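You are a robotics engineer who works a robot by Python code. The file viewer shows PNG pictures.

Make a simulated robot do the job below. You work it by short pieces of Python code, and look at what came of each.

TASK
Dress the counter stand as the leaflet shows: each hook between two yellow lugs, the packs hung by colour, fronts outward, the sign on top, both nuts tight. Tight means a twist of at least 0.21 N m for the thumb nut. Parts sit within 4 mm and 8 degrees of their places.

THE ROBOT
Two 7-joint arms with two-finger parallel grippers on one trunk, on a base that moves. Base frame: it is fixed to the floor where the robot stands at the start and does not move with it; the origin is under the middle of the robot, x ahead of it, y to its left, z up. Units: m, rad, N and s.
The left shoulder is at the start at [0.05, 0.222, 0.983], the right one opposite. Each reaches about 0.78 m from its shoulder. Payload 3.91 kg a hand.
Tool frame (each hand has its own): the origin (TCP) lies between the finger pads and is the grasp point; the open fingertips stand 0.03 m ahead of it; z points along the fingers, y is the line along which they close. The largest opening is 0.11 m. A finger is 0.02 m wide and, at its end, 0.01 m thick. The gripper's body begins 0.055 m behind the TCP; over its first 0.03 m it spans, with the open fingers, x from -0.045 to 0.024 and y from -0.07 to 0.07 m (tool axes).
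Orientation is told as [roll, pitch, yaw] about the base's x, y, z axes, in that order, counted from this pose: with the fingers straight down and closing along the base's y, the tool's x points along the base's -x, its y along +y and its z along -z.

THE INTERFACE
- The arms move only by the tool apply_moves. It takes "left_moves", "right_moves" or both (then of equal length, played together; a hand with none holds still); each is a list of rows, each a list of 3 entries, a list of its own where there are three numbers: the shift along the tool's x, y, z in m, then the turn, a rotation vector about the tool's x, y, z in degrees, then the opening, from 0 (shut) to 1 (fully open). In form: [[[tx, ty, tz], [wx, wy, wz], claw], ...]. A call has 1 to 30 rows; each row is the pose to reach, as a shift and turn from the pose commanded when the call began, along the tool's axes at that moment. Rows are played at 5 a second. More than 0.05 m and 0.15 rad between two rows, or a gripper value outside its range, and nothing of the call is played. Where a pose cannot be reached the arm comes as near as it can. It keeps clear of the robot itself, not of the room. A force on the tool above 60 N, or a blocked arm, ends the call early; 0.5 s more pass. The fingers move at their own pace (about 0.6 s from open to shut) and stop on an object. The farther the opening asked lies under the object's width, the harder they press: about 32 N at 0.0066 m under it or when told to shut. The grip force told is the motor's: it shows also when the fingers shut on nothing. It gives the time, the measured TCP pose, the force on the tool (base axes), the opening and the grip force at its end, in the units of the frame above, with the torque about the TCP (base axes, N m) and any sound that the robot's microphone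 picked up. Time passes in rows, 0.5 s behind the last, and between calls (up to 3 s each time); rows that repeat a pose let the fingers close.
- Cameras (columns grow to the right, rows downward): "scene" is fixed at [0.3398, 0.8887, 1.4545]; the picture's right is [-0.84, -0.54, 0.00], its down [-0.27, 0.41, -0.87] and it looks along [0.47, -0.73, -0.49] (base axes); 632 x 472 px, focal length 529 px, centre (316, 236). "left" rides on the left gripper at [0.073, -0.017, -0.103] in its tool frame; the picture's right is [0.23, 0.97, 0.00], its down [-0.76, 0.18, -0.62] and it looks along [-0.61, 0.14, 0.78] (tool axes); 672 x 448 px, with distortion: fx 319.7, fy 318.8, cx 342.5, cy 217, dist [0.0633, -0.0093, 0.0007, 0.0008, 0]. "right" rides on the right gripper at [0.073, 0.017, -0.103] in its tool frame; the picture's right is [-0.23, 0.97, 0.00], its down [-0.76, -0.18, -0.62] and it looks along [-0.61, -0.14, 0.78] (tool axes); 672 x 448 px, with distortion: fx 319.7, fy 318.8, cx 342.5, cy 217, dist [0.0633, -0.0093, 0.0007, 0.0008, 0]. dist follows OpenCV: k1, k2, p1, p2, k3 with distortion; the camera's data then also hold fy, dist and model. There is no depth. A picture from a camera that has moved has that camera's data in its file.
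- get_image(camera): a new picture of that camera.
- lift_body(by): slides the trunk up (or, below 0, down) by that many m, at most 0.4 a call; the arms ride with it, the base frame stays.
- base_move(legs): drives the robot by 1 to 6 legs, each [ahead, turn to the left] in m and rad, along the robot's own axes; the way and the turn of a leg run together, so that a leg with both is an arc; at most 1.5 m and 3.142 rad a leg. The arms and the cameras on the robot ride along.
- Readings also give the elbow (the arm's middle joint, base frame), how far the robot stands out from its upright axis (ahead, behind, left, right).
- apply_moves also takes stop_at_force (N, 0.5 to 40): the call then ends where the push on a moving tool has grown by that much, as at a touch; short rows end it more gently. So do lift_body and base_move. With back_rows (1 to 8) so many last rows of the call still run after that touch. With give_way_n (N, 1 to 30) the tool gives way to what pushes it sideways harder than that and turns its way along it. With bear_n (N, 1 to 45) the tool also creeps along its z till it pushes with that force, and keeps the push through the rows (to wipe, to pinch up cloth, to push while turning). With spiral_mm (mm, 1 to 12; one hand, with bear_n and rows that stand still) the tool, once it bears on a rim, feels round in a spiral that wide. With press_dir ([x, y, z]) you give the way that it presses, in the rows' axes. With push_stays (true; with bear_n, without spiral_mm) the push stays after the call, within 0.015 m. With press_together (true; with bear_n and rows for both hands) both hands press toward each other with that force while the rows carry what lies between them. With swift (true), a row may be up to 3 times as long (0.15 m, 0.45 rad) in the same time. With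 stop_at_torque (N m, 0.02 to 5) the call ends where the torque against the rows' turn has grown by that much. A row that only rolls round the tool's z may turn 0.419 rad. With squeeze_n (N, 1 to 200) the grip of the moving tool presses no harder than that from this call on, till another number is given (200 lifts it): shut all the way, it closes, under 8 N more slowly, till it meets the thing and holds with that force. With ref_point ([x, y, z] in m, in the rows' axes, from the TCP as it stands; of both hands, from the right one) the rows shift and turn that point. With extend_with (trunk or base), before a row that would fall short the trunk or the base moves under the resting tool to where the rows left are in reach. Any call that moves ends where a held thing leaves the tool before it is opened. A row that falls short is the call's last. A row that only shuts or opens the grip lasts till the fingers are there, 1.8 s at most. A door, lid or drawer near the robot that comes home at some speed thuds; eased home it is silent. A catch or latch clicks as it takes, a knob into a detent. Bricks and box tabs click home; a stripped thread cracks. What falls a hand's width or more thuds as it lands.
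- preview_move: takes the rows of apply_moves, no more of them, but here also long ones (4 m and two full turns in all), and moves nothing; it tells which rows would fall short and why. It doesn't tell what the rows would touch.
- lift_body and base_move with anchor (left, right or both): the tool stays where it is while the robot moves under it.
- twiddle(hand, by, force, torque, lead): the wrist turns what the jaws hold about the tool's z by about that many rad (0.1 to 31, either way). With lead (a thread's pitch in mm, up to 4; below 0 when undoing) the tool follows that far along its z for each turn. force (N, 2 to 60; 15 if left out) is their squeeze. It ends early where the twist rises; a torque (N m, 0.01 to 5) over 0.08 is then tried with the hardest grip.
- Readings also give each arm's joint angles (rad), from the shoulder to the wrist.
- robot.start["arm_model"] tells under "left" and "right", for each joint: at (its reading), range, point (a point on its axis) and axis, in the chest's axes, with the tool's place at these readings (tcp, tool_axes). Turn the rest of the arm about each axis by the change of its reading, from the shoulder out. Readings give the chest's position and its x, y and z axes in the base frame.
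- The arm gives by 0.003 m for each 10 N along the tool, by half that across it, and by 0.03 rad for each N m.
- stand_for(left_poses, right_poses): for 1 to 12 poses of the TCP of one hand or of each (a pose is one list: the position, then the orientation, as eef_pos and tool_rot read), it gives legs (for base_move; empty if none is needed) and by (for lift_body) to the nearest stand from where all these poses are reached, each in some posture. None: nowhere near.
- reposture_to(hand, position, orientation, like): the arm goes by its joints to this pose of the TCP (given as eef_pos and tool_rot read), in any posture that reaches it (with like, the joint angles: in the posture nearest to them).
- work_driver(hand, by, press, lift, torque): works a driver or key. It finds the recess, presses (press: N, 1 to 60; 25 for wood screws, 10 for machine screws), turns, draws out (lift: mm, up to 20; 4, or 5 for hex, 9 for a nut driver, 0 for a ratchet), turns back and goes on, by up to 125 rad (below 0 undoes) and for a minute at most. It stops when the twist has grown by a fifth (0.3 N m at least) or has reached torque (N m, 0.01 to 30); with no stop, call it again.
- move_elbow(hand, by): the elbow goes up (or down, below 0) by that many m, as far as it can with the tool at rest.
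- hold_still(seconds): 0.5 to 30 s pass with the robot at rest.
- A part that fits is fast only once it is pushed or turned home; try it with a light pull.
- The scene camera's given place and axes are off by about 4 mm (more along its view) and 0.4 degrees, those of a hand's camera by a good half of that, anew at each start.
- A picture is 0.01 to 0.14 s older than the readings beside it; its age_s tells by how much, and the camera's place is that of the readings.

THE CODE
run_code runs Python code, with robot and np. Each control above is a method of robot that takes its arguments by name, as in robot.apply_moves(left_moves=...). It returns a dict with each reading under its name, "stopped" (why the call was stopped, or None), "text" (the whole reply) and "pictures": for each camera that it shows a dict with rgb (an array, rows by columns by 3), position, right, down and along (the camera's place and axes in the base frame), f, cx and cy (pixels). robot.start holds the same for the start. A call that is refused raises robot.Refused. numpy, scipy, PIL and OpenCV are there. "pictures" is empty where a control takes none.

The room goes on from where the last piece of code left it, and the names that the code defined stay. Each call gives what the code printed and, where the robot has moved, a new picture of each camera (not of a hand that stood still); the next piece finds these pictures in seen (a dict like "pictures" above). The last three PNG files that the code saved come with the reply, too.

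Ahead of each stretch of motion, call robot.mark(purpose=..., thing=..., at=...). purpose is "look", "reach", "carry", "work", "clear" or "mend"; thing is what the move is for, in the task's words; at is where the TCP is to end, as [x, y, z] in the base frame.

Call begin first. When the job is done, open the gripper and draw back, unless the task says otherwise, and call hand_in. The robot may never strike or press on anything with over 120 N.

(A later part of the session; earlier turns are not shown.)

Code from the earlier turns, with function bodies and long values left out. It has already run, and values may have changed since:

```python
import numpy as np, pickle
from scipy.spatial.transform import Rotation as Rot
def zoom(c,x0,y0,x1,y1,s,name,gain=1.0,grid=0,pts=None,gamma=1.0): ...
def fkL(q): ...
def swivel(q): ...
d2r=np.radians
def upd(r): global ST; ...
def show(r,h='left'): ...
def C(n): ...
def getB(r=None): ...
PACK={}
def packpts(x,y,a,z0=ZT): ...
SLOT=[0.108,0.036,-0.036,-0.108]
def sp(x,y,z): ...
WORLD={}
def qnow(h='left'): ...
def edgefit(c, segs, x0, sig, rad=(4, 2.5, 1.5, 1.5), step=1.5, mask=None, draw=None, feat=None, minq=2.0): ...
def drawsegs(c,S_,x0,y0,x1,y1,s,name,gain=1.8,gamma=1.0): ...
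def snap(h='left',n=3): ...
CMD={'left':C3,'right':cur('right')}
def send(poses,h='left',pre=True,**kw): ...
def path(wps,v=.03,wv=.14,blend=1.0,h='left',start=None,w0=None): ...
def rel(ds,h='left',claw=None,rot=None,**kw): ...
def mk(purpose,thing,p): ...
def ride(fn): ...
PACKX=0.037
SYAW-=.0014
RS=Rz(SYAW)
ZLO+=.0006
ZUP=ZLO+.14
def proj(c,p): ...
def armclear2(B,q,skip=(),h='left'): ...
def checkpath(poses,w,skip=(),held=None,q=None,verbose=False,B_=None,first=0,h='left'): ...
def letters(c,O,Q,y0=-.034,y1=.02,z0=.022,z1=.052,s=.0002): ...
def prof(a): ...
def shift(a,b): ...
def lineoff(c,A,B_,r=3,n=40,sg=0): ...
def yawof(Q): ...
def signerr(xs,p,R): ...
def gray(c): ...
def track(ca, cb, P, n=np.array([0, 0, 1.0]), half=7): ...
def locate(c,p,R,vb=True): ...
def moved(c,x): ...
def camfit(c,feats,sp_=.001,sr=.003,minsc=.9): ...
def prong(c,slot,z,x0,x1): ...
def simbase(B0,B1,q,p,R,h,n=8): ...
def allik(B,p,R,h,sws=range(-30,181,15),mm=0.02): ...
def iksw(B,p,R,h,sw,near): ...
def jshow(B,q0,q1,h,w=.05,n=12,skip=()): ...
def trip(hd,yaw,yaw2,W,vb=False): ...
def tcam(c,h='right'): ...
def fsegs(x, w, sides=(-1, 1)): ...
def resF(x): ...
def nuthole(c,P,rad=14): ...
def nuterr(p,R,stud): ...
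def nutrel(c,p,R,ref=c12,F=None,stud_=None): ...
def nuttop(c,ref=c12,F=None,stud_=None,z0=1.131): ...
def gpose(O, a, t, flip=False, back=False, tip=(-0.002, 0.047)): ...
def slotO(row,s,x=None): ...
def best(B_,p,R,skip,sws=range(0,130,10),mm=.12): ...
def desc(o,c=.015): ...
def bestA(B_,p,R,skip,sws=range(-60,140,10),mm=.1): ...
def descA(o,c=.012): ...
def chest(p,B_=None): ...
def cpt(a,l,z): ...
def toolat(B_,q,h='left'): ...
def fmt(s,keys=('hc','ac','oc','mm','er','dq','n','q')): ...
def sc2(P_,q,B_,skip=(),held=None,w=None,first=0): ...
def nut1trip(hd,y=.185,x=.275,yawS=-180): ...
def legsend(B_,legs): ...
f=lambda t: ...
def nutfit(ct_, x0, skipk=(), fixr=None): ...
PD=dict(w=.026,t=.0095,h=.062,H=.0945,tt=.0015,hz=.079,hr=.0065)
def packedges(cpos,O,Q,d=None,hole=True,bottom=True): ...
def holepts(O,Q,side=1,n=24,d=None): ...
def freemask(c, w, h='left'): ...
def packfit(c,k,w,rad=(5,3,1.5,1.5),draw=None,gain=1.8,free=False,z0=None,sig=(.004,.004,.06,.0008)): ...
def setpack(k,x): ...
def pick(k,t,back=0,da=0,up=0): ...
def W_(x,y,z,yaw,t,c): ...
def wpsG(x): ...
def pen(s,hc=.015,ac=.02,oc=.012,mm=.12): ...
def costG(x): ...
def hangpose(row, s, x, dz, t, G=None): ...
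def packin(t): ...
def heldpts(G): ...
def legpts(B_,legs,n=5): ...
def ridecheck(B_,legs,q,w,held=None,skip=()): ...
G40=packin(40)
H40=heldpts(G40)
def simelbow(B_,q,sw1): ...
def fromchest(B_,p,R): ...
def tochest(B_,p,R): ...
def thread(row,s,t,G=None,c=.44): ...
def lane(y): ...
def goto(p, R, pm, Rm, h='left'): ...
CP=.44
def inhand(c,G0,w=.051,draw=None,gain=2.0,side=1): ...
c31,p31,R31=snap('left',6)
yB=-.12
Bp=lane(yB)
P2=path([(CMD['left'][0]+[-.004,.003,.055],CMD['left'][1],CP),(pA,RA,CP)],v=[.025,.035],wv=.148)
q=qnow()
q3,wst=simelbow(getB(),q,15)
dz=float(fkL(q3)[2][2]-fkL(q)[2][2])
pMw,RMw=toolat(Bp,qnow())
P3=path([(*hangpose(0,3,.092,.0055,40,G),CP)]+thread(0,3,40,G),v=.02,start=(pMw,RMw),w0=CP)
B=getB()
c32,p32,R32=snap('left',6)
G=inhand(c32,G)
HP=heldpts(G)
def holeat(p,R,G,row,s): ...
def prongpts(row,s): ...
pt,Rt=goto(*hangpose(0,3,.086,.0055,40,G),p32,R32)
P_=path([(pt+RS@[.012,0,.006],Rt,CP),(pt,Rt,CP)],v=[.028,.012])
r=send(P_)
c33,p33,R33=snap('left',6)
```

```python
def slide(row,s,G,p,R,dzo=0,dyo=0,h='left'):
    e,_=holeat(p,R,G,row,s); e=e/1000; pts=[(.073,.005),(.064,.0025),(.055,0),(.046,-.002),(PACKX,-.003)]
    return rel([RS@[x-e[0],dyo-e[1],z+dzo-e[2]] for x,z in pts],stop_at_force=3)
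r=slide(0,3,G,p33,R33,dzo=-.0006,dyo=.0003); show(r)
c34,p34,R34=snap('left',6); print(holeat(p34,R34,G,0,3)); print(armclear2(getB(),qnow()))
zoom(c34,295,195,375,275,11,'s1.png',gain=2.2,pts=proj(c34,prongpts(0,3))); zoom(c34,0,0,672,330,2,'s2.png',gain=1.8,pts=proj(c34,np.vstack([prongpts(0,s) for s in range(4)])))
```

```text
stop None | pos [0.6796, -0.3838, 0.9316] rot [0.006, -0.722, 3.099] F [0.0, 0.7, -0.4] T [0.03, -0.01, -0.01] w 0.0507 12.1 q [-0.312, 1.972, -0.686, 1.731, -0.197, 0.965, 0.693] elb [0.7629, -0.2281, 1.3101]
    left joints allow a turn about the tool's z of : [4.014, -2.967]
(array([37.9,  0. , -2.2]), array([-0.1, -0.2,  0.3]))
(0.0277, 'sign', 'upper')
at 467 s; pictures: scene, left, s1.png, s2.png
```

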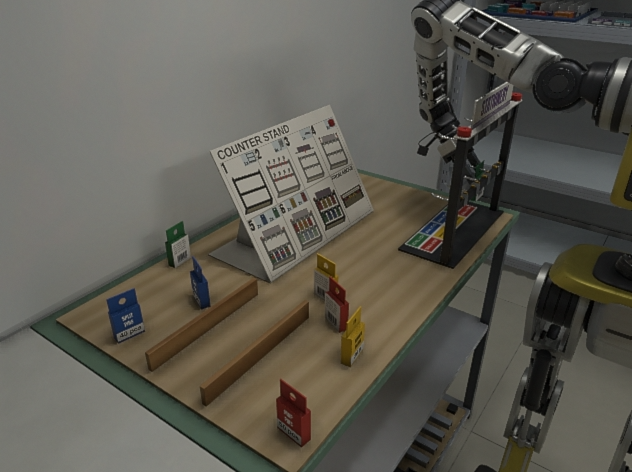

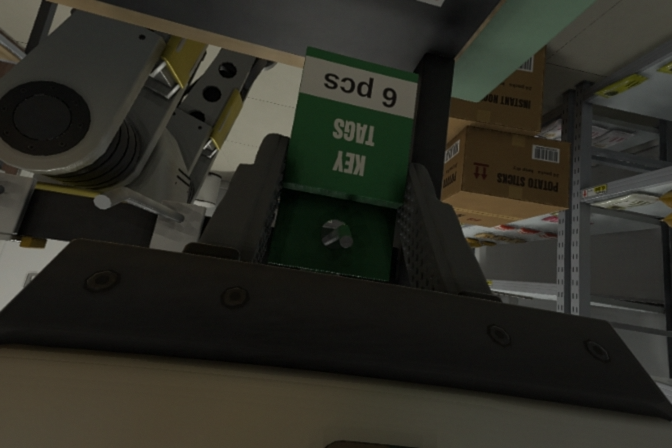

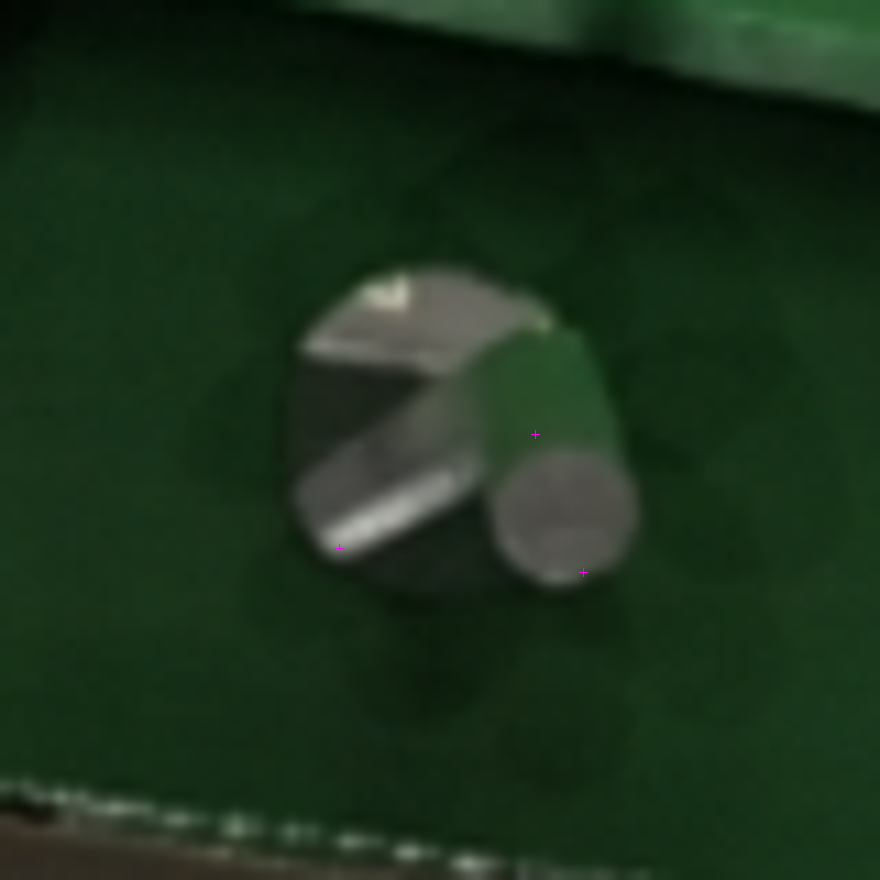

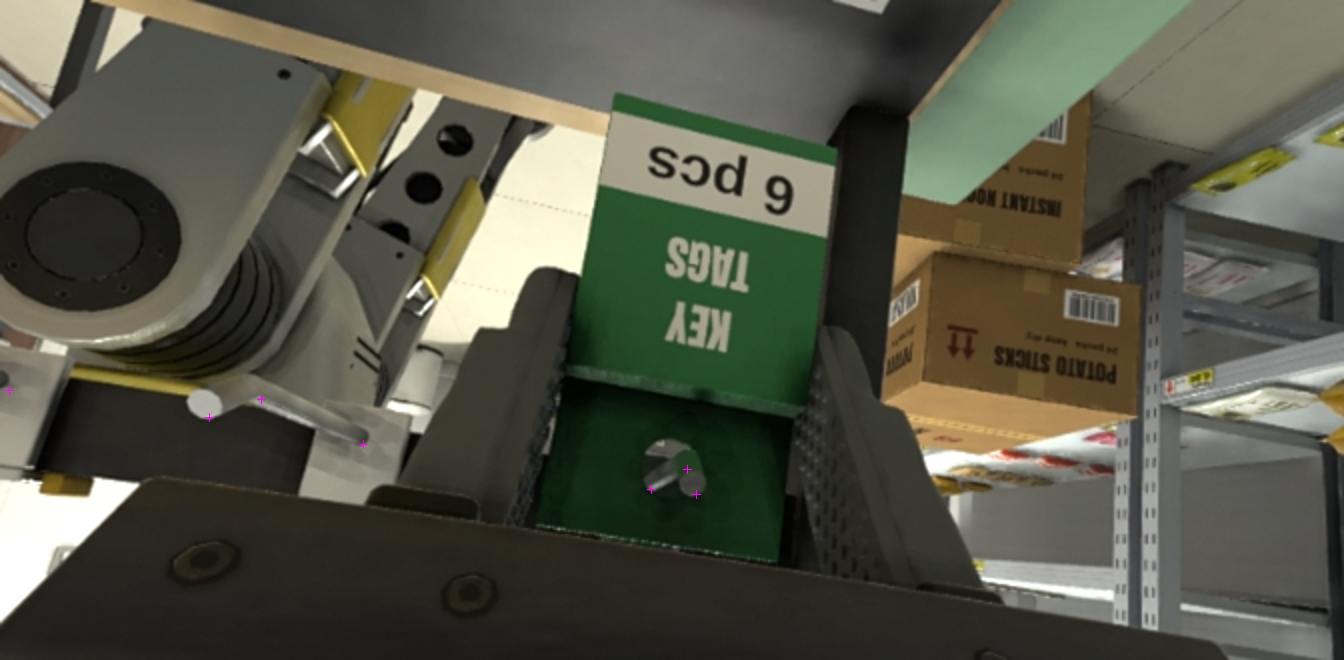

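```python
CO=.54
def letgo(d,back=.075,ang=58):
    p0,R0=CMD['left']; p1=p0+d; v=RS@[np.sin(d2r(ang)),0,np.cos(d2r(ang))]
    return [(p1,R0,CP),(p1,R0,CO)]+path([(p1+v*.03,R0,CO),(p1+v*back+[0,0,.02],R0,CO)],v=[.018,.03],start=(p1,R0),w0=CO)
P_=letgo(RS@[-.0006,0,-.003],back=.1); checkpath(P_,None,first=3)
mk('clear','green pack',P_[-1][0])
r=send(P_); show(r)
def hung(row,s): O=slotO(row,s); return packpts(O[0],O[1],SYAW,O[2])
WORLD['Pg1']=hung(0,3)
c35,p35,R35=snap('left',6)
def hungfit(c,row,s,w=.059,draw=None,gain=2.0,mask=True):
    O0=sp(PACKX,SLOT[s],(ZLO,ZUP)[row]-.0165-.0045)
    def pose(x):
        Q=RS@Rot.from_rotvec(x[3:6]).as_matrix(); return O0+RS@x[:3]-Q@[0,0,PD['hz']],Q
    def sg(x):
        O,Q=pose(x); f=lambda *v:O+Q@np.array(v); t,w_,h,H,tt=PD['t'],PD['w'],PD['h'],PD['H'],PD['tt']
        return [(f(t,s_*w_,.003),f(t,s_*w_,.059),0) for s_ in(1,-1)]+[(f(t,-w_+.003,0),f(t,w_-.003,0),0),(f(t,-w_+.004,h),f(t,w_-.004,h),0),(f(-tt,-w_+.003,H),f(-tt,w_-.003,H),0)]+[(f(tt,s_*w_,h+.008),f(tt,s_*w_,H-.002),0) for s_ in(1,-1)]
    x,info=edgefit(c,sg,np.zeros(6),[.004,.003,.002,.04,.04,.06],rad=(4,2,1.5,1.5),mask=freemask(c,w) if mask else None,minq=1.0)
    if draw:
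        U=proj(c,np.array([s_[i] for s_ in sg(x) for i in(0,1)])); x0,y0=np.clip(U.min(0)-40,0,[600,380]).astype(int); x1,y1=np.clip(U.max(0)+40,[x0+50,y0+50],[672,448]).astype(int)
        drawsegs(c,sg(x),x0,y0,x1,y1,min(8,900/max(x1-x0,y1-y0)),draw,gain=gain)
    print('hung',row,s,'mm',np.round(x[:3]*1000,1),'deg',np.round(np.degrees(x[3:]),1),info['rms'],info['n']); return x
hungfit(c35,0,3,draw='s1.png')
```

```text
rows 7 hand (0.0252, 'Hb3', 'fin-', 3) arm (0.0309, 'sign', 'upper', 3) held (9,) margin 0.51 short 0.000 end sw 28 [-0.22  2.05 -0.77  1.45 -0.13  1.33  0.61]
stop None | pos [0.7615, -0.3863, 1.0018] rot [0.007, -0.721, 3.088] F [-0.6, -0.5, -0.3] T [0.0, -0.02, -0.01] w 0.0588 0.1 q [-0.209, 2.054, -0.784, 1.463, -0.138, 1.321, 0.616] elb [0.7535, -0.2217, 1.3371]
    left joints allow a turn about the tool's z of : [4.014, -2.967]
hung 0 3 mm [2.9 0.8 0.3] deg [0.4 4.4 0.9] 0.35 239
at 469 s; pictures: scene, left, s1.png
```

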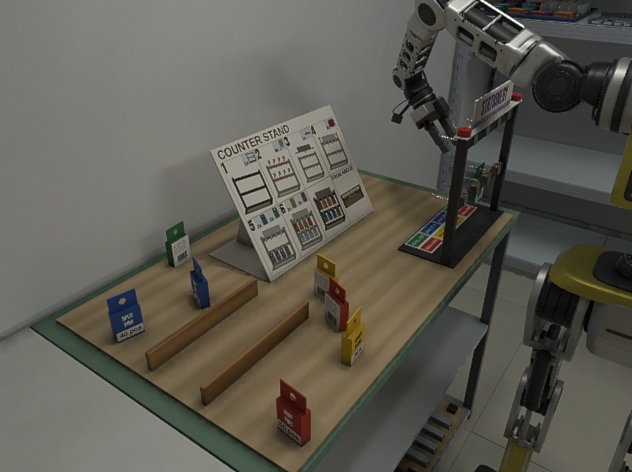

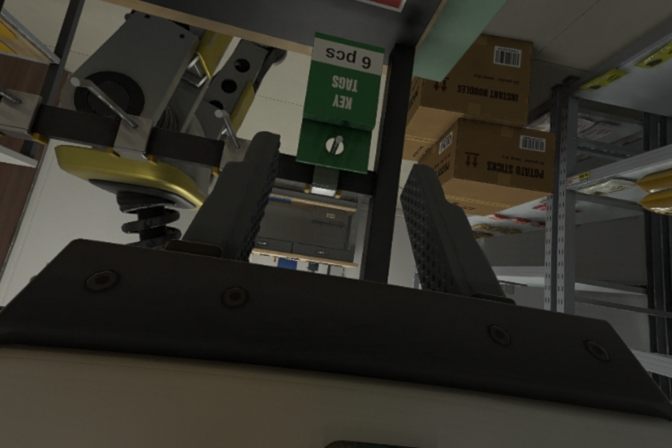

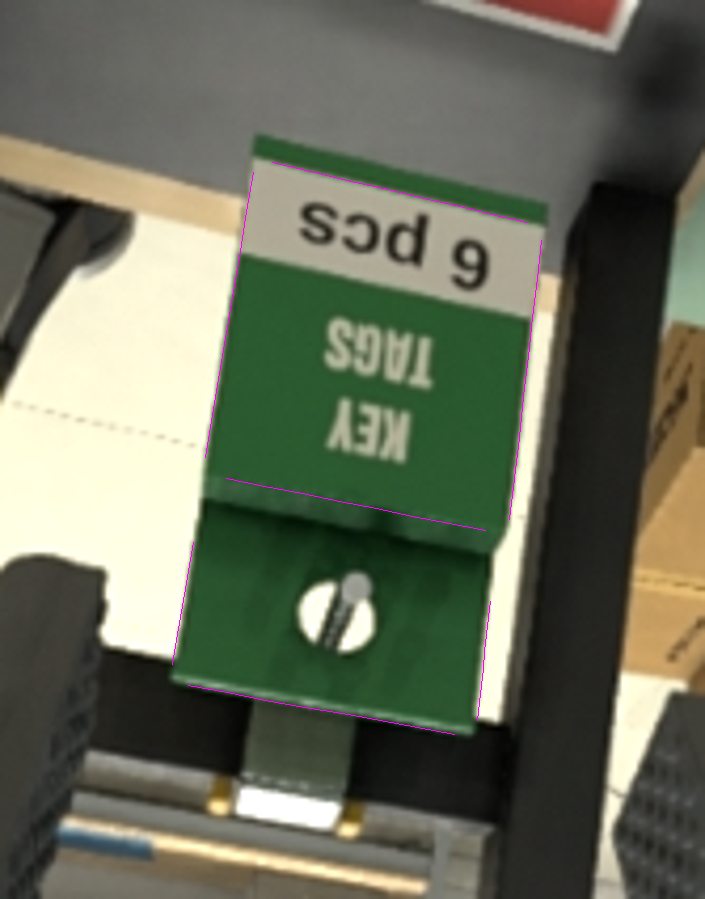

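```python
ct_=tcam(c32,'left'); f=lambda *v:G[0]+G[1]@np.array(v)
xb,info=edgefit(ct_,lambda x:[(f(.01,-.022,x[0]),f(.01,.022,x[0]),0),(f(.01,-.022,x[1]),f(.01,.022,x[1]),0)],[.004,.018],[.003,.003],rad=(3,2,1.5)); print(xb)
PD['b0'],PD['b1']=xb
def hungfit(c,row,s,w=.059,draw=None,gain=2.0,mask=True,x0=None):
    O0=sp(PACKX,SLOT[s],(ZLO,ZUP)[row]-.0165-.0052)
    def pose(x):
        Q=RS@Rot.from_rotvec(x[3:6]).as_matrix(); return O0+RS@x[:3]-Q@[0,0,PD['hz']],Q
    def sg(x):
        O,Q=pose(x); f=lambda *v:O+Q@np.array(v); t,w_,h,H,tt=PD['t'],PD['w'],PD['h'],PD['H'],PD['tt']
        return [(f(t,s_*w_,.003),f(t,s_*w_,.059),0) for s_ in(1,-1)]+[(f(t,-w_+.003,z),f(t,w_-.003,z),0) for z in(PD['b0'],PD['b1'],h)]+[(f(-tt,-w_+.003,H),f(-tt,w_-.003,H),0)]+[(f(tt,s_*w_,h+.008),f(tt,s_*w_,H-.002),0) for s_ in(1,-1)]
    x,info=edgefit(c,sg,np.zeros(6),[.004,.003,.001,.04,.03,.06],rad=(3,2,1.5,1.5),mask=freemask(c,w) if mask else None,minq=1.0)
    if draw:
        U=proj(c,np.array([s_[i] for s_ in sg(x) for i in(0,1)])); x0,y0=np.clip(U.min(0)-40,0,[600,380]).astype(int); x1,y1=np.clip(U.max(0)+40,[x0+50,y0+50],[672,448]).astype(int)
        drawsegs(c,sg(x),x0,y0,x1,y1,min(8,900/max(x1-x0,y1-y0)),draw,gain=gain)
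    print('hung',row,s,'mm',np.round(x[:3]*1000,1),'deg',np.round(np.degrees(x[3:]),1),info['rms'],info['n']); return x
hungfit(c35,0,3)
B=getB(); qM=qnow()
def legsto(B_,y,hd): return [(B_[1]-y,0),(0,d2r(hd)-B_[2])]
for hd in(-92,-82,-72,-62):
  for t in(40,):
    Bt,hc,ac,_=ridecheck(B,legsto(B,.225,hd),qM,.059); s0=toolat(Bt,qM)
    p,R=pick('b1',t,.06); y0_=177+92+hd; yw=345
    P_=path([W_(s0[0][0]*.5+.43,s0[0][1]*.5+.2,1.03,y0_+(yw-y0_)*.5,25,.58),(p,R,.6),(*pick('b1',t),.57)],v=.035,wv=.148,start=s0,w0=CO)
    s=sc2(P_,qM,Bt,('Pb1',)); print(hd,np.round(Bt,3),hc,ac,np.round(s0[0],2),'\n   ',fmt(s),'sw %.0f'%np.degrees(swivel(s['q'])))
    Bp=lane(-.05); pM,RM=hangpose(0,2,.14,.075,t); pA,RA=fromchest(Bt,*tochest(Bp,pM,RM)); pg,Rg=pick('b1',t)
    P2=path([(pg+[-.004,.001,.055],Rg,CP),W_((pg[0]+pA[0])/2,(pg[1]+pA[1])/2,1.02,y0_+(yw-y0_)*.5,28,CP),(pA,RA,CP)],v=[.025,.035,.035],wv=.148,start=(pg,Rg),w0=CP); s2=sc2(P2,s['q'],Bt,('Pb1',),held=H40,first=1)
    print('   ',fmt(s2),'sw %.0f'%np.degrees(swivel(s2['q'])),ridecheck(Bt,[(0,Bp[2]-Bt[2]),(Bt[1]-Bp[1],0)],s2['q'],.05,H40)[1:])
```

```text
[0.0045 0.017 ]
hung 0 3 mm [ 1.2  0.6 -0. ] deg [ 1.  -0.5 -0.2] 0.3 279
-92 [ 0.278  0.225 -1.606  1.216] (0.0509, 'Hb1', 'tip+') (0.0392, 'sign', 'upper') [ 0.77 -0.05  1.  ] 
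    {'hc': 0.052, 'ac': 0.126, 'oc': 9, 'mm': 0.0, 'er': 0.0, 'dq': 0.24, 'n': 22, 'q': [1.564, 2.504, -2.565, 0.893, 0.194, 0.43, 1.739]} sw 35
    {'hc': 0.044, 'ac': 0.107, 'oc': 0.011, 'mm': 0.0, 'er': 0.0, 'dq': 0.114, 'n': 23, 'q': [0.616, 1.838, -1.135, 1.402, -0.63, 1.506, 0.942]} sw 60 ((0.0666, 'leaf', 'cam'), (0.0284, 'sign', 'upper'), (0.0567, 'Hb1'))
-82 [ 0.278  0.225 -1.431  1.216] (0.0509, 'Hb1', 'tip+') (0.0392, 'sign', 'upper') [0.81 0.04 1.  ] 
    {'hc': 0.052, 'ac': 0.102, 'oc': 9, 'mm': 0.015, 'er': 0.0, 'dq': 0.488, 'n': 21, 'q': [1.412, 2.286, -2.551, 1.108, 0.555, 0.298, 1.493]} sw 29
    {'hc': 0.047, 'ac': 0.086, 'oc': 0.019, 'mm': 0.158, 'er': 0.0, 'dq': 0.125, 'n': 21, 'q': [0.421, 1.868, -1.022, 1.402, -0.552, 1.47, 0.889]} sw 54 ((0.0576, 'leaf', 'cam'), (0.031, 'sign', 'upper'), (0.0567, 'Hb1'))
-72 [ 0.278  0.225 -1.257  1.216] (0.0509, 'Hb1', 'tip+') (0.0392, 'sign', 'upper') [0.84 0.14 1.  ] 
    {'hc': 0.052, 'ac': 0.102, 'oc': 9, 'mm': 0.1, 'er': 0.0, 'dq': 0.144, 'n': 20, 'q': [1.061, 1.979, -2.418, 1.24, 1.279, 0.317, 1.0]} sw 15
    {'hc': 0.056, 'ac': 0.081, 'oc': 0.031, 'mm': 0.33, 'er': 0.0, 'dq': 0.133, 'n': 20, 'q': [-0.056, 1.997, -0.831, 1.402, -0.273, 1.383, 0.689]} sw 35 ((0.043, 'leaf', 'cam'), (0.0394, 'sign', 'upper'), (0.0422, 'Py1'))
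-62 [ 0.278  0.225 -1.082  1.216] (0.0494, 'leaf', 'cam') (0.0392, 'sign', 'upper') [0.84 0.24 1.  ] 
    {'hc': 0.052, 'ac': 0.128, 'oc': 9, 'mm': 0.134, 'er': 0.0, 'dq': 0.17, 'n': 19, 'q': [0.987, 1.873, -2.1, 1.309, 1.171, 0.118, 0.974]} sw 30
    {'hc': 0.072, 'ac': 0.152, 'oc': 0.053, 'mm': 0.366, 'er': 0.0, 'dq': 0.168, 'n': 19, 'q': [-0.097, 2.012, -0.822, 1.402, -0.241, 1.377, 0.666]} sw 33 ((0.0431, 'leaf', 'cam'), (0.0403, 'sign', 'upper'), (0.0351, 'Py1'))
at 469 s; pictures: none, as the robot has not moved
```

```python
mk('reach','blue pack',pick('b1',40)[0])
L=legsto(B,.218,-70); print(ridecheck(B,L,qnow(),.059)[1:])
r=ride(lambda: robot.base_move(legs=[[float(a),float(b)] for a,b in L])); B=getB(); print(r['stopped'],B,np.degrees(B[2]),r['clock'])
s0=CMD['left']; p,R=pick('b1',40,.06); y0_=177+92+np.degrees(B[2]); yw=np.degrees(PACK['b1'][2])+180
P_=path([W_(s0[0][0]*.5+.43,s0[0][1]*.5+.21,1.02,y0_+(yw-y0_)*.5,25,.58),(p,R,.6)],v=.035,wv=.148)
s=sc2(P_+path([(*pick('b1',40),.57)],start=(p,R),w0=.6),qnow(),B,('Pb1',)); print(fmt(s)); checkpath(P_,None)
if s['hc']>.02 and s['ac']>.03 and s['er']<.002 and s['dq']<.3:
    r=send(P_); show(r)
    c36,p36,R36=snap('left',6); print(p36,CMD['left'][0])
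    x,info=packfit(c36,'b1',.066,rad=(3,2,1.5,1.5),draw='s1.png'); print(np.round(x[:4]*1000,1),info)
```

```text
((0.0497, 'leaf', 'cam'), (0.0391, 'sign', 'upper'), (9,))
left cmd vs read (array([-0.2,  1. , -0.4]), array([-2.3, -4. ,  3.4]))
right cmd vs read (array([ 2.1,  0.4, -0.3]), array([ 0.4, -1.1,  1.4]))
None (0.2756, 0.2125, np.float64(-1.2188727000532456), 1.2162) -69.83626147676608 472.6
{'hc': 0.052, 'ac': 0.105, 'oc': 9, 'mm': 0.144, 'er': 0.0, 'dq': 0.136, 'n': 20, 'q': [0.963, 1.915, -2.375, 1.213, 1.314, 0.361, 1.019]}
rows 18 hand (0.0276, 'Pb1', 'tip-', 17) arm (0.1051, 'leaf', 'fore', 0) held (9,) margin 0.14 short 0.000 end sw 18 [ 0.85  2.14 -2.2   1.46  1.27  0.3   0.94]
stop None | pos [0.9848, 0.4529, 0.9217] rot [-0.007, -0.699, -0.259] F [-0.5, 0.2, -1.0] T [-0.01, -0.03, -0.02] w 0.065 0.0 q [0.887, 2.154, -2.199, 1.468, 1.244, 0.278, 0.937] elb [0.703, 0.4454, 1.3025]
    left joints allow a turn about the tool's z of : [5.934, -2.094]
[0.9844 0.4528 0.9221] [0.9852 0.4539 0.9244]
[-1.9 -0.8 -8.8 -1. ] {'n': 306, 'rms': 0.44, 'per': [(0, 60, 0.18), (1, 25, 0.46), (2, 57, -0.17), (3, 24, -0.16), (4, 51, -0.13), (5, 36, -1.13), (6, 53, 0.17)]}
at 477 s; pictures: scene, right, left, s1.png
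```

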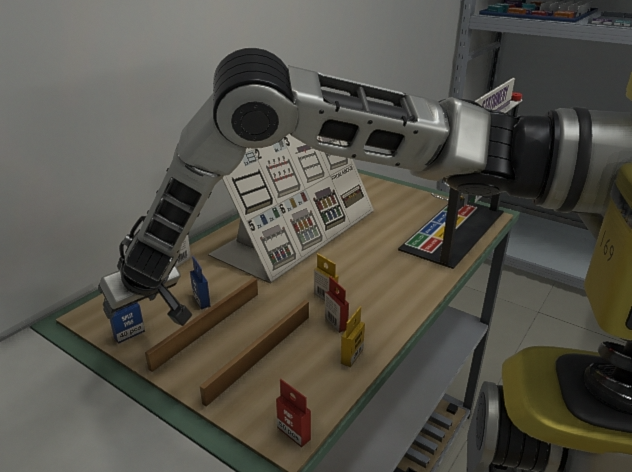

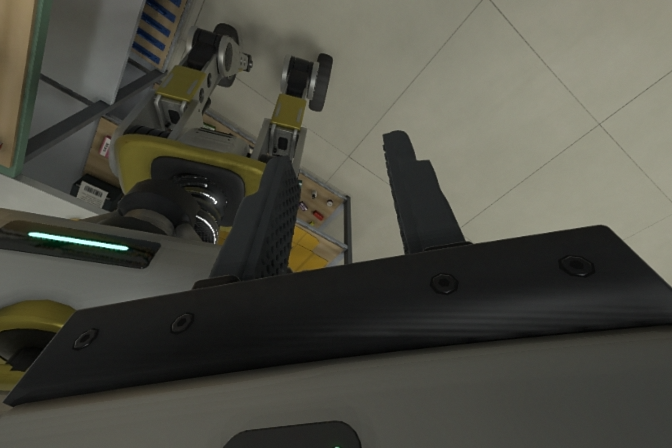

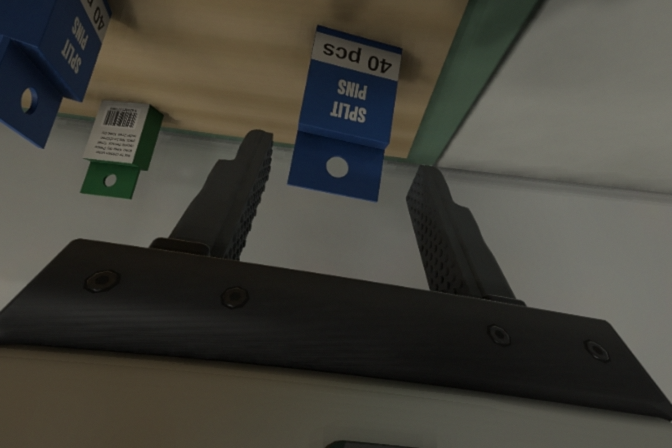

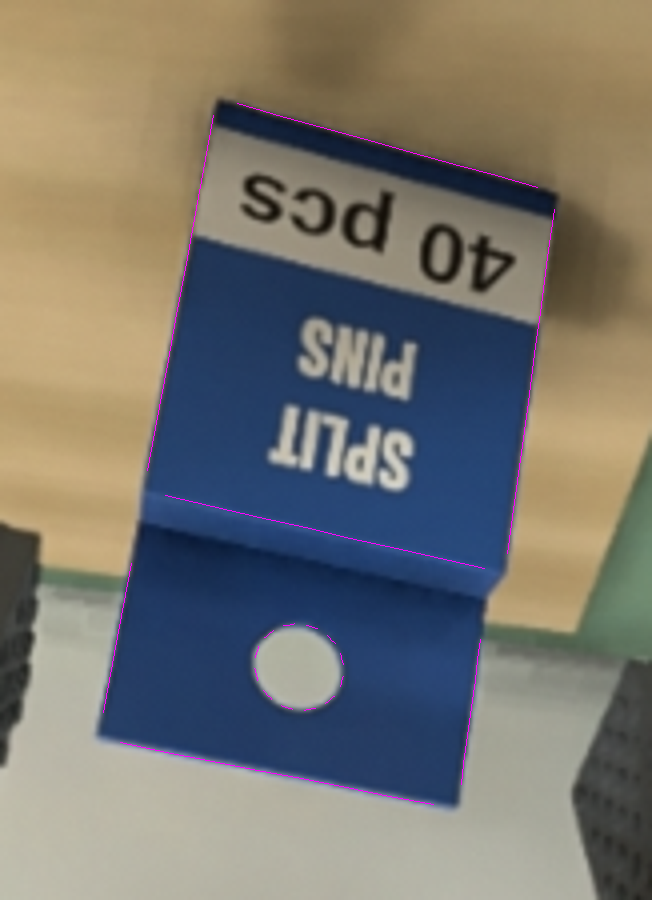

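```python
def grab(k,t,x,pm,Rm,da=0,w=(.58,.57),side=1,draw='s1.png'):
    setpack(k,x); pg,Rg=pick(k,t,da=da); pc,Rc=goto(pg+[0,0,x[3]],Rg,pm,Rm)
    P_=path([(pc-Rc[:,2]*.035,Rc,w[0]),(pc,Rc,w[1])],v=[.02,.015]); checkpath(P_,None,skip=('P'+k,))
    r=send(P_+[(pc,Rc,CP)]); show(r); WORLD.pop('P'+k,None)
    c,p,R=snap('left',6); return inhand(c,packin(t),draw=draw,side=side)
G=grab('b1',40,x,p36,R36); HP=heldpts(G); B=getB()
for yB in(-.05,-.08):
    Bp=lane(yB); pM,RM=hangpose(0,2,.14,.075,40,G); pA,RA=fromchest(B,*tochest(Bp,pM,RM)); pg,Rg=CMD['left']
    P2=path([(pg+[-.008,.002,.06],Rg,CP),W_((pg[0]+pA[0])/2-.01,(pg[1]+pA[1])/2+.02,1.03,y0_+(yw-y0_)*.5,28,CP),(pA,RA,CP)],v=[.025,.035,.035],wv=.148); s2=sc2(P2,qnow(),B,(),held=HP,first=1)
    print(yB,fmt(s2),'sw %.0f'%np.degrees(swivel(s2['q'])),ridecheck(B,[(0,Bp[2]-B[2]),(B[1]-Bp[1],0)],s2['q'],.05,HP)[1:])
    P3=path([(*hangpose(0,2,.086,.0055,40,G),CP)]+thread(0,2,40,G),v=.02,start=(pM,RM),w0=CP); print('    ',fmt(sc2(P3,s2['q'],Bp,('Hb3',))))
```

```text
rows 4 hand (0.0532, 'railb', 'cam', 3) arm (0.1298, 'railb', 'fore', 3) held (9,) margin 0.19 short 0.000 end sw 13 [ 0.98  1.93 -2.37  1.22  1.28  0.35  1.02]
stop None | pos [1.0202, 0.4449, 0.8791] rot [0.006, -0.694, -0.28] F [0.4, 0.9, 0.4] T [-0.02, -0.01, -0.02] w 0.0512 12.5 q [0.991, 1.939, -2.372, 1.23, 1.274, 0.342, 1.011] elb [0.7382, 0.4211, 1.2579]
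    left joints allow a turn about the tool's z of : [5.76, -1.92]
in hand [ -1.3   0.4  -1.1   4.5 -37.2   4.5] 0.41 248
-0.05 {'hc': 0.063, 'ac': 0.079, 'oc': 0.037, 'mm': 0.313, 'er': 0.0, 'dq': 0.147, 'n': 20, 'q': [-0.048, 1.958, -0.818, 1.349, -0.281, 1.441, 0.685]} sw 37 ((0.0351, 'leaf', 'cam'), (0.0357, 'sign', 'upper'), (0.0355, 'Py1'))
     {'hc': 0.008, 'ac': 0.024, 'oc': 9, 'mm': 0.615, 'er': 0.0, 'dq': 0.072, 'n': 7, 'q': [-0.09, 1.901, -0.818, 1.726, -0.343, 1.021, 0.784]}
-0.08 {'hc': 0.074, 'ac': 0.099, 'oc': 0.042, 'mm': 0.309, 'er': 0.0, 'dq': 0.13, 'n': 20, 'q': [0.038, 2.011, -0.984, 1.417, -0.248, 1.415, 0.605]} sw 33 ((0.0454, 'leaf', 'cam'), (0.0361, 'sign', 'upper'), (0.035, 'Py1'))
     {'hc': 0.008, 'ac': 0.024, 'oc': 9, 'mm': 0.562, 'er': 0.0, 'dq': 0.071, 'n': 7, 'q': [0.001, 1.95, -0.987, 1.79, -0.303, 0.989, 0.692]}
at 478 s; pictures: scene, left, s1.png
```

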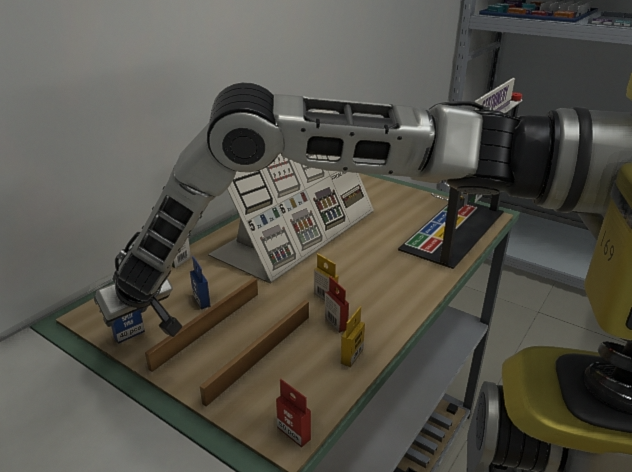

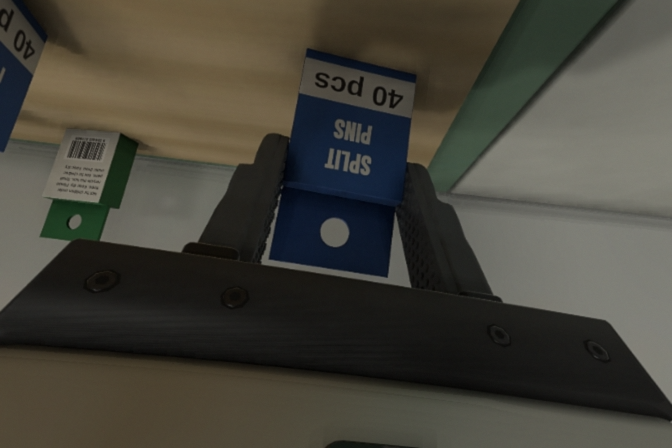

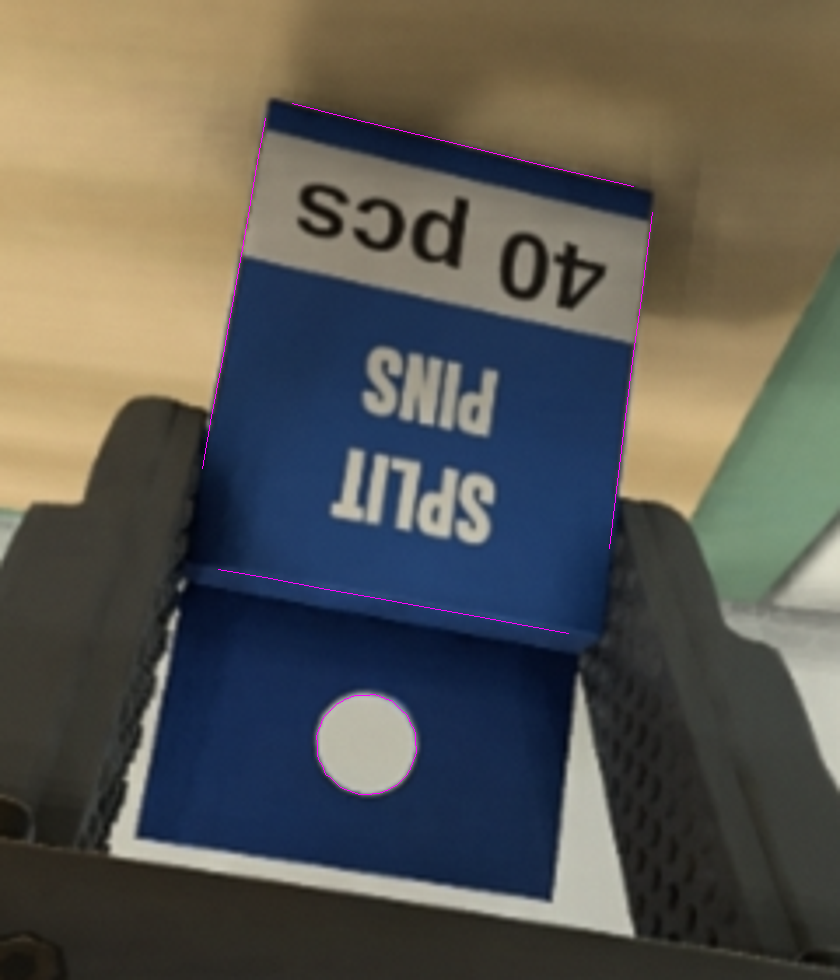

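```python
def inhand(c,G0,w=.051,draw=None,gain=2.0,side=1,sp_=.004):
    ct_=tcam(c,'left')
    def pose(x): return G0[0]+G0[1]@x[:3],G0[1]@Rot.from_rotvec(x[3:6]).as_matrix()
    def sg(x):
        O,Q=pose(x); f=lambda *v:O+Q@np.array(v); t,w_,h,H,tt=side*PD['t'],PD['w'],PD['h'],PD['H'],side*PD['tt']
        d=dict(PD); d['hr']+=x[6]; d['tt']=0; d['hz']+=x[7]; hp=holepts(O,Q,side,n=16,d=d)
        o=[(f(t,s*w_,.003),f(t,s*w_,.05),0) for s in(1,-1)]+[(f(t,-w_+.003,z),f(t,w_-.003,z),0) for z in((PD['b0'],PD['b1']) if side>0 else (0,))]
        return o+[(f(-tt,-w_+.003,H+x[8]),f(-tt,w_-.003,H+x[8]),0)]+[(f(tt,s*w_,h+.008),f(tt,s*w_,H-.002),0) for s in(1,-1)]+[(hp[i-1],hp[i],0) for i in range(16)]
    x,info=edgefit(ct_,sg,np.zeros(9),[.002,.001,.002,.01,sp_,.01,.0005,.0005,.0005],rad=(4,2,1.5,1.5),mask=freemask(c,w-.003),minq=1.0)
    if draw: drawsegs(ct_,sg(x),230,20,470,300,3.5,draw,gain=gain)
    print('in hand',np.round(x*1000,1),info['rms'],info['n']); return pose(x)
c37,p37,R37=snap('left',6); inhand(c31,G40); inhand(c32,G40); inhand(c34,G40); G=inhand(c37,G40); HP=heldpts(G)
yB=-.065; Bp=lane(yB); pM,RM=hangpose(0,2,.14,.075,40,G); pA,RA=fromchest(B,*tochest(Bp,pM,RM)); pg,Rg=CMD['left']
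P2=path([(pg+[-.008,.002,.06],Rg,CP),W_((pg[0]+pA[0])/2-.01,(pg[1]+pA[1])/2+.02,1.03,y0_+(yw-y0_)*.5,28,CP),(pA,RA,CP)],v=[.025,.035,.035],wv=.148); print(fmt(sc2(P2,qnow(),B,(),held=HP,first=1)))
mk('carry','blue pack',hangpose(0,2,PACKX,-.003,40,G)[0])
r=send(P2); show(r); B=getB(); print('sw %.0f'%np.degrees(swivel(qnow())))
L=[(0,Bp[2]-B[2]),(B[1]-Bp[1],0)]; rc=ridecheck(B,L,qnow(),.05,HP); print(rc[1:])
P3=path([(*hangpose(0,2,.086,.0055,40,G),CP)]+thread(0,2,40,G),v=.02,start=(pM,RM),w0=CP); print(fmt(sc2(P3,qnow(),rc[0],('Hb3',))))
```

```text
in hand [ 0.6  0.3  0.3  1.4 -3.1 -7.4  0.1 -0.1  0.6] 0.29 306
in hand [  0.9   0.4   0.3   4.4  -9.7 -11.5   0.2  -0.3   0.5] 0.25 303
in hand [ 0.8  0.3  0.3  1.8 -2.8 -7.3  0.  -0.3  0.4] 0.48 291
in hand [-2.   0.4 -1.1  3.  -0.9  5.2  0.1 -0.1  0.6] 0.33 320
{'hc': 0.074, 'ac': 0.095, 'oc': 0.038, 'mm': 0.308, 'er': 0.0, 'dq': 0.13, 'n': 20, 'q': [-0.019, 2.021, -0.907, 1.426, -0.255, 1.379, 0.641]}
stop None | pos [0.8496, 0.1766, 1.0085] rot [0.009, -0.697, -2.809] F [0.0, 0.1, -0.5] T [0.01, -0.02, -0.04] w 0.051 11.7 q [-0.012, 2.025, -0.92, 1.436, -0.251, 1.368, 0.635] elb [0.7632, 0.325, 1.3317]
    left joints allow a turn about the tool's z of : [4.014, -3.142]
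sw 33
((0.0456, 'leaf', 'cam'), (0.0397, 'sign', 'upper'), (0.0336, 'Py1'))
{'hc': 0.006, 'ac': 0.028, 'oc': 9, 'mm': 0.562, 'er': 0.0, 'dq': 0.07, 'n': 7, 'q': [-0.073, 1.949, -0.885, 1.784, -0.326, 0.96, 0.746]}
at 483 s; pictures: scene, left
```

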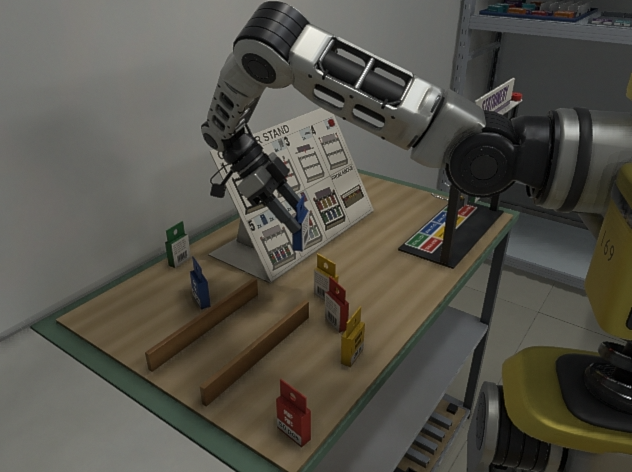

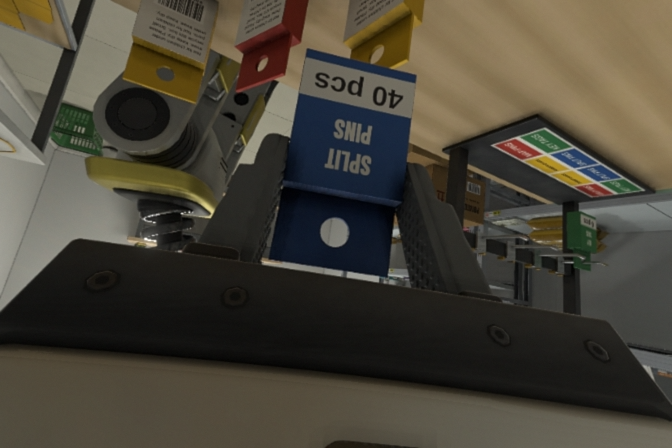

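```python
def handboxes(w,h='left'):
    s=-1 if h=='left' else 1; b=[]
    for k in(1,-1):
        b.append(([0,k*(w/2+.0055),.015],[.0105,.0055,.015])); b.append(([0,k*(w/2+.0078),-.032],[.011,.0078,.033]))
    b+=[([0,0,-.084],[.025,.0555,.027]),([-.035,0,-.09],[.011,.025,.035]),([0,0,-.165],[.038,.038,.055]),([.08,s*.018,-.112],[.02,.018,.02]),([.048,s*.01,-.125],[.02,.012,.012])]
    return np.array([x[0] for x in b]),np.array([x[1] for x in b])
def drive(L):
    global B
    r=ride(lambda: robot.base_move(legs=[[float(a),float(b)] for a,b in L if abs(a)>.004 or abs(b)>.01])); B=getB(); print(r['stopped'],np.round(B,3),round(np.degrees(B[2]),1),r['clock']); return r
def prethread(row,s,t,skip=()):
    global G,HP
    c,p,R=snap('left',6); G=inhand(c,G); HP=heldpts(G)
    pt,Rt=goto(*hangpose(row,s,.086,.005,t,G),p,R)
    P_=path([(pt+RS@[.012,0,.006 if row==0 else .002],Rt,CP),(pt,Rt,CP)],v=[.028,.012]); checkpath(P_,None,held=HP,skip=skip); s_=sc2(P_,qnow(),getB(),skip,held=HP)
    assert s_['ac']>.015 and s_['hc']>.008 and s_['oc']>.006 and s_['er']<.002
    r=send(P_); show(r); return lookhole(row,s)
def lookhole(row,s):
    c,p,R=snap('left',6); print(holeat(p,R,G,row,s),armclear2(getB(),qnow()))
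    u=proj(c,p+R@(G[0]+G[1]@[0,0,PD['hz']])).astype(int)
    zoom(c,u[0]-40,u[1]-40,u[0]+40,u[1]+40,11,'s1.png',gain=2.2,pts=proj(c,prongpts(row,s))); zoom(c,0,0,672,330,2,'s2.png',gain=1.8,pts=proj(c,np.vstack([prongpts(row,k) for k in range(4)])))
    return c,p,R
drive([(0,d2r(-92.3)-B[2]),(B[1]-yB,0)])
c38,p38,R38=prethread(0,2,40)
```

```text
left cmd vs read (array([-2.1,  0.8, -1. ]), array([-0.8,  0.1,  1.1]))
right cmd vs read (array([-3.2,  0.5, -2.1]), array([-1. , -1.2, -0.2]))
None [ 0.267 -0.07  -1.612  1.217] -92.4 486.5
in hand [ 0.5  0.2  0.3  2.2 -5.6 -3.7  0.2 -0.6  0.3] 0.28 304
rows 4 hand (0.0308, 'Hb3', 'tip-', 3) arm (0.0268, 'sign', 'upper', 3) held (0.0135, 'Hb3', 3) margin 0.57 short 0.000 end sw 33 [-0.05  1.93 -0.94  1.6  -0.29  1.12  0.66]
stop None | pos [0.7317, -0.3136, 0.9389] rot [0.006, -0.698, 3.091] F [0.6, -0.4, -0.6] T [-0.02, -0.02, 0.01] w 0.051 12.2 q [-0.042, 1.937, -0.948, 1.611, -0.29, 1.108, 0.654] elb [0.7696, -0.157, 1.3062]
    left joints allow a turn about the tool's z of : [3.84, -3.142]
(array([85.9,  0.5,  4.8]), array([ 0.1, -0.4,  0.1])) (0.0274, 'sign', 'upper')
at 488 s; pictures: scene, right, left, s1.png, s2.png
```

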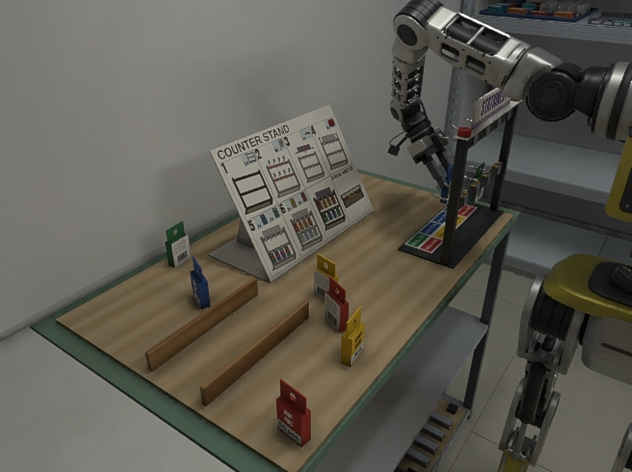

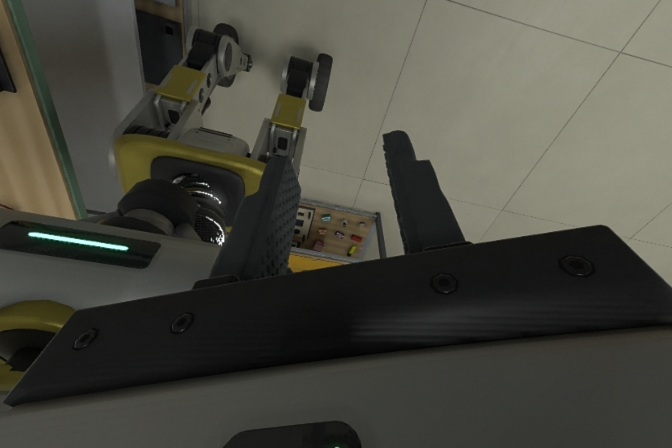

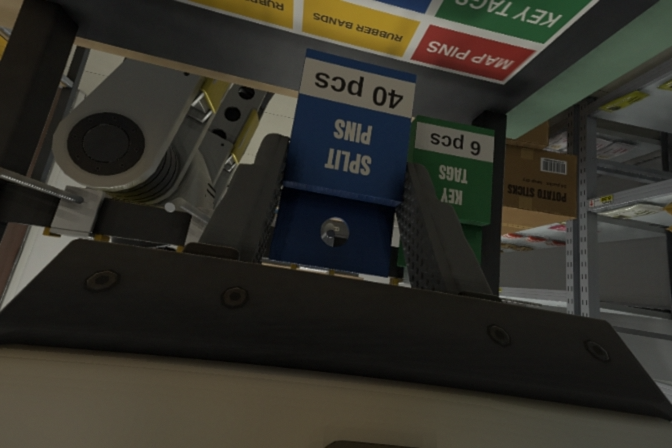

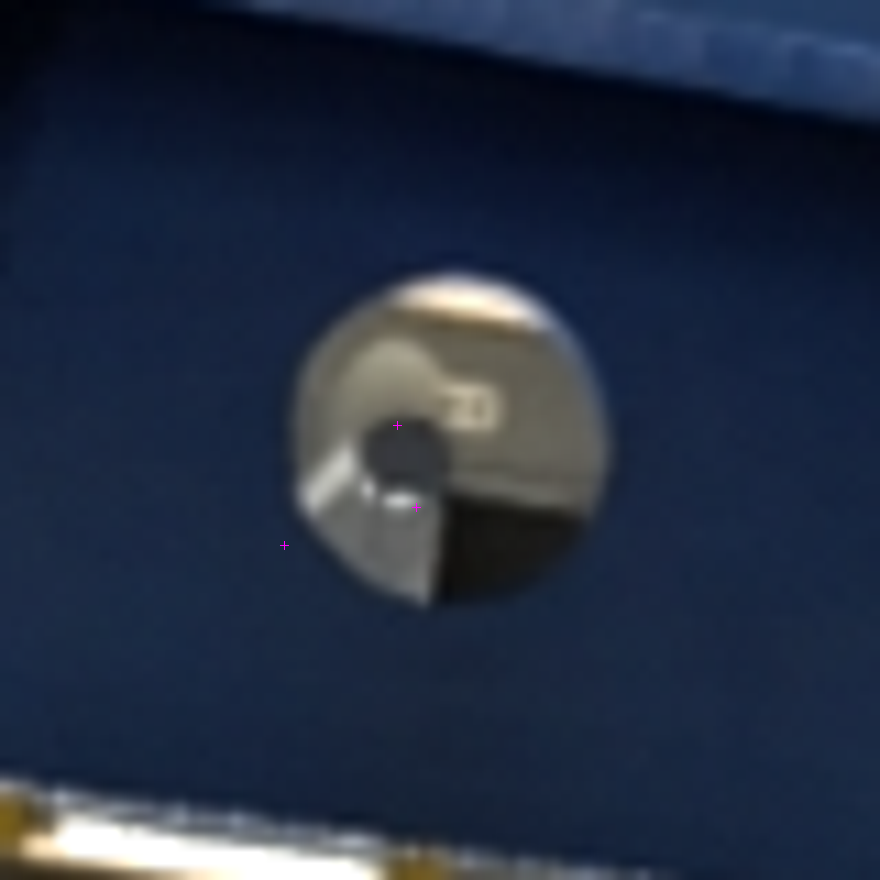

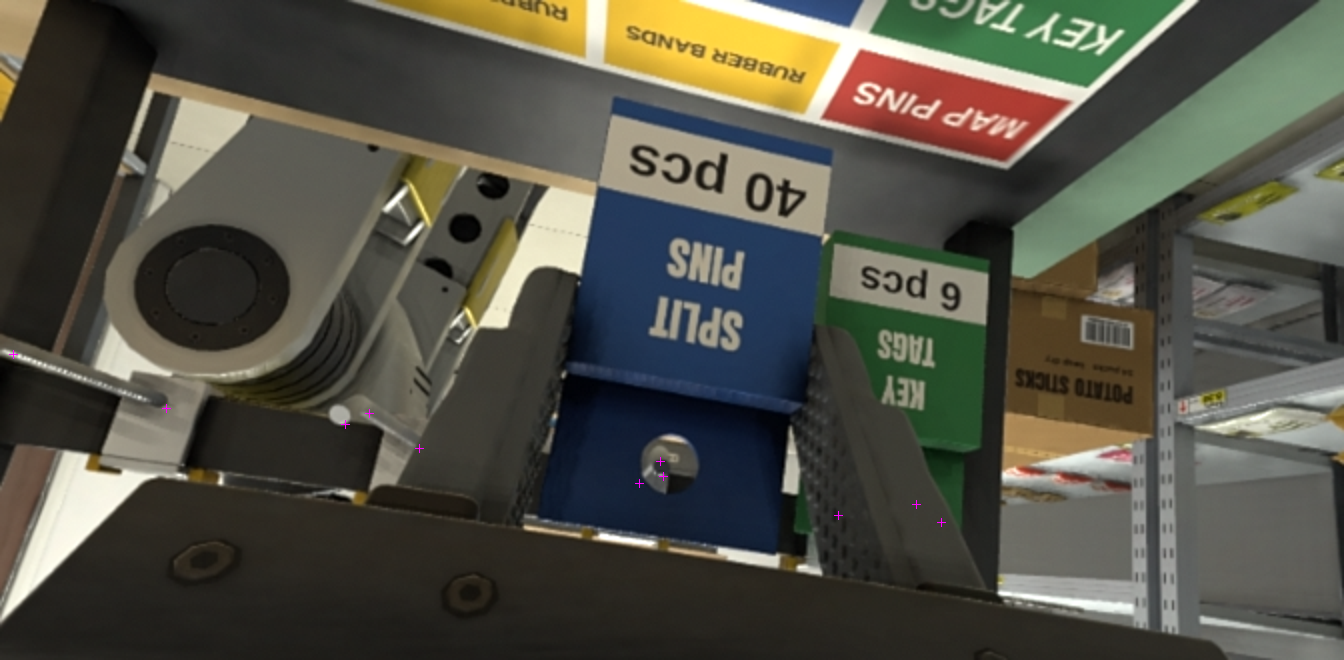

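```python
r=slide(0,2,G,p38,R38,dzo=-.0022,dyo=.0004); show(r)
c39,p39,R39=lookhole(0,2)
```

```text
stop None | pos [0.684, -0.3098, 0.9291] rot [0.011, -0.705, 3.086] F [0.2, 0.5, -0.9] T [-0.02, -0.01, -0.02] w 0.051 12.4 q [-0.047, 1.953, -0.939, 1.791, -0.304, 0.949, 0.707] elb [0.7674, -0.1573, 1.3127]
    left joints allow a turn about the tool's z of : [4.014, -3.142]
(array([37.4,  1.3, -5.7]), array([-0.2,  0. ,  0. ])) (0.0294, 'sign', 'upper')
at 490 s; pictures: scene, left, s1.png, s2.png
```

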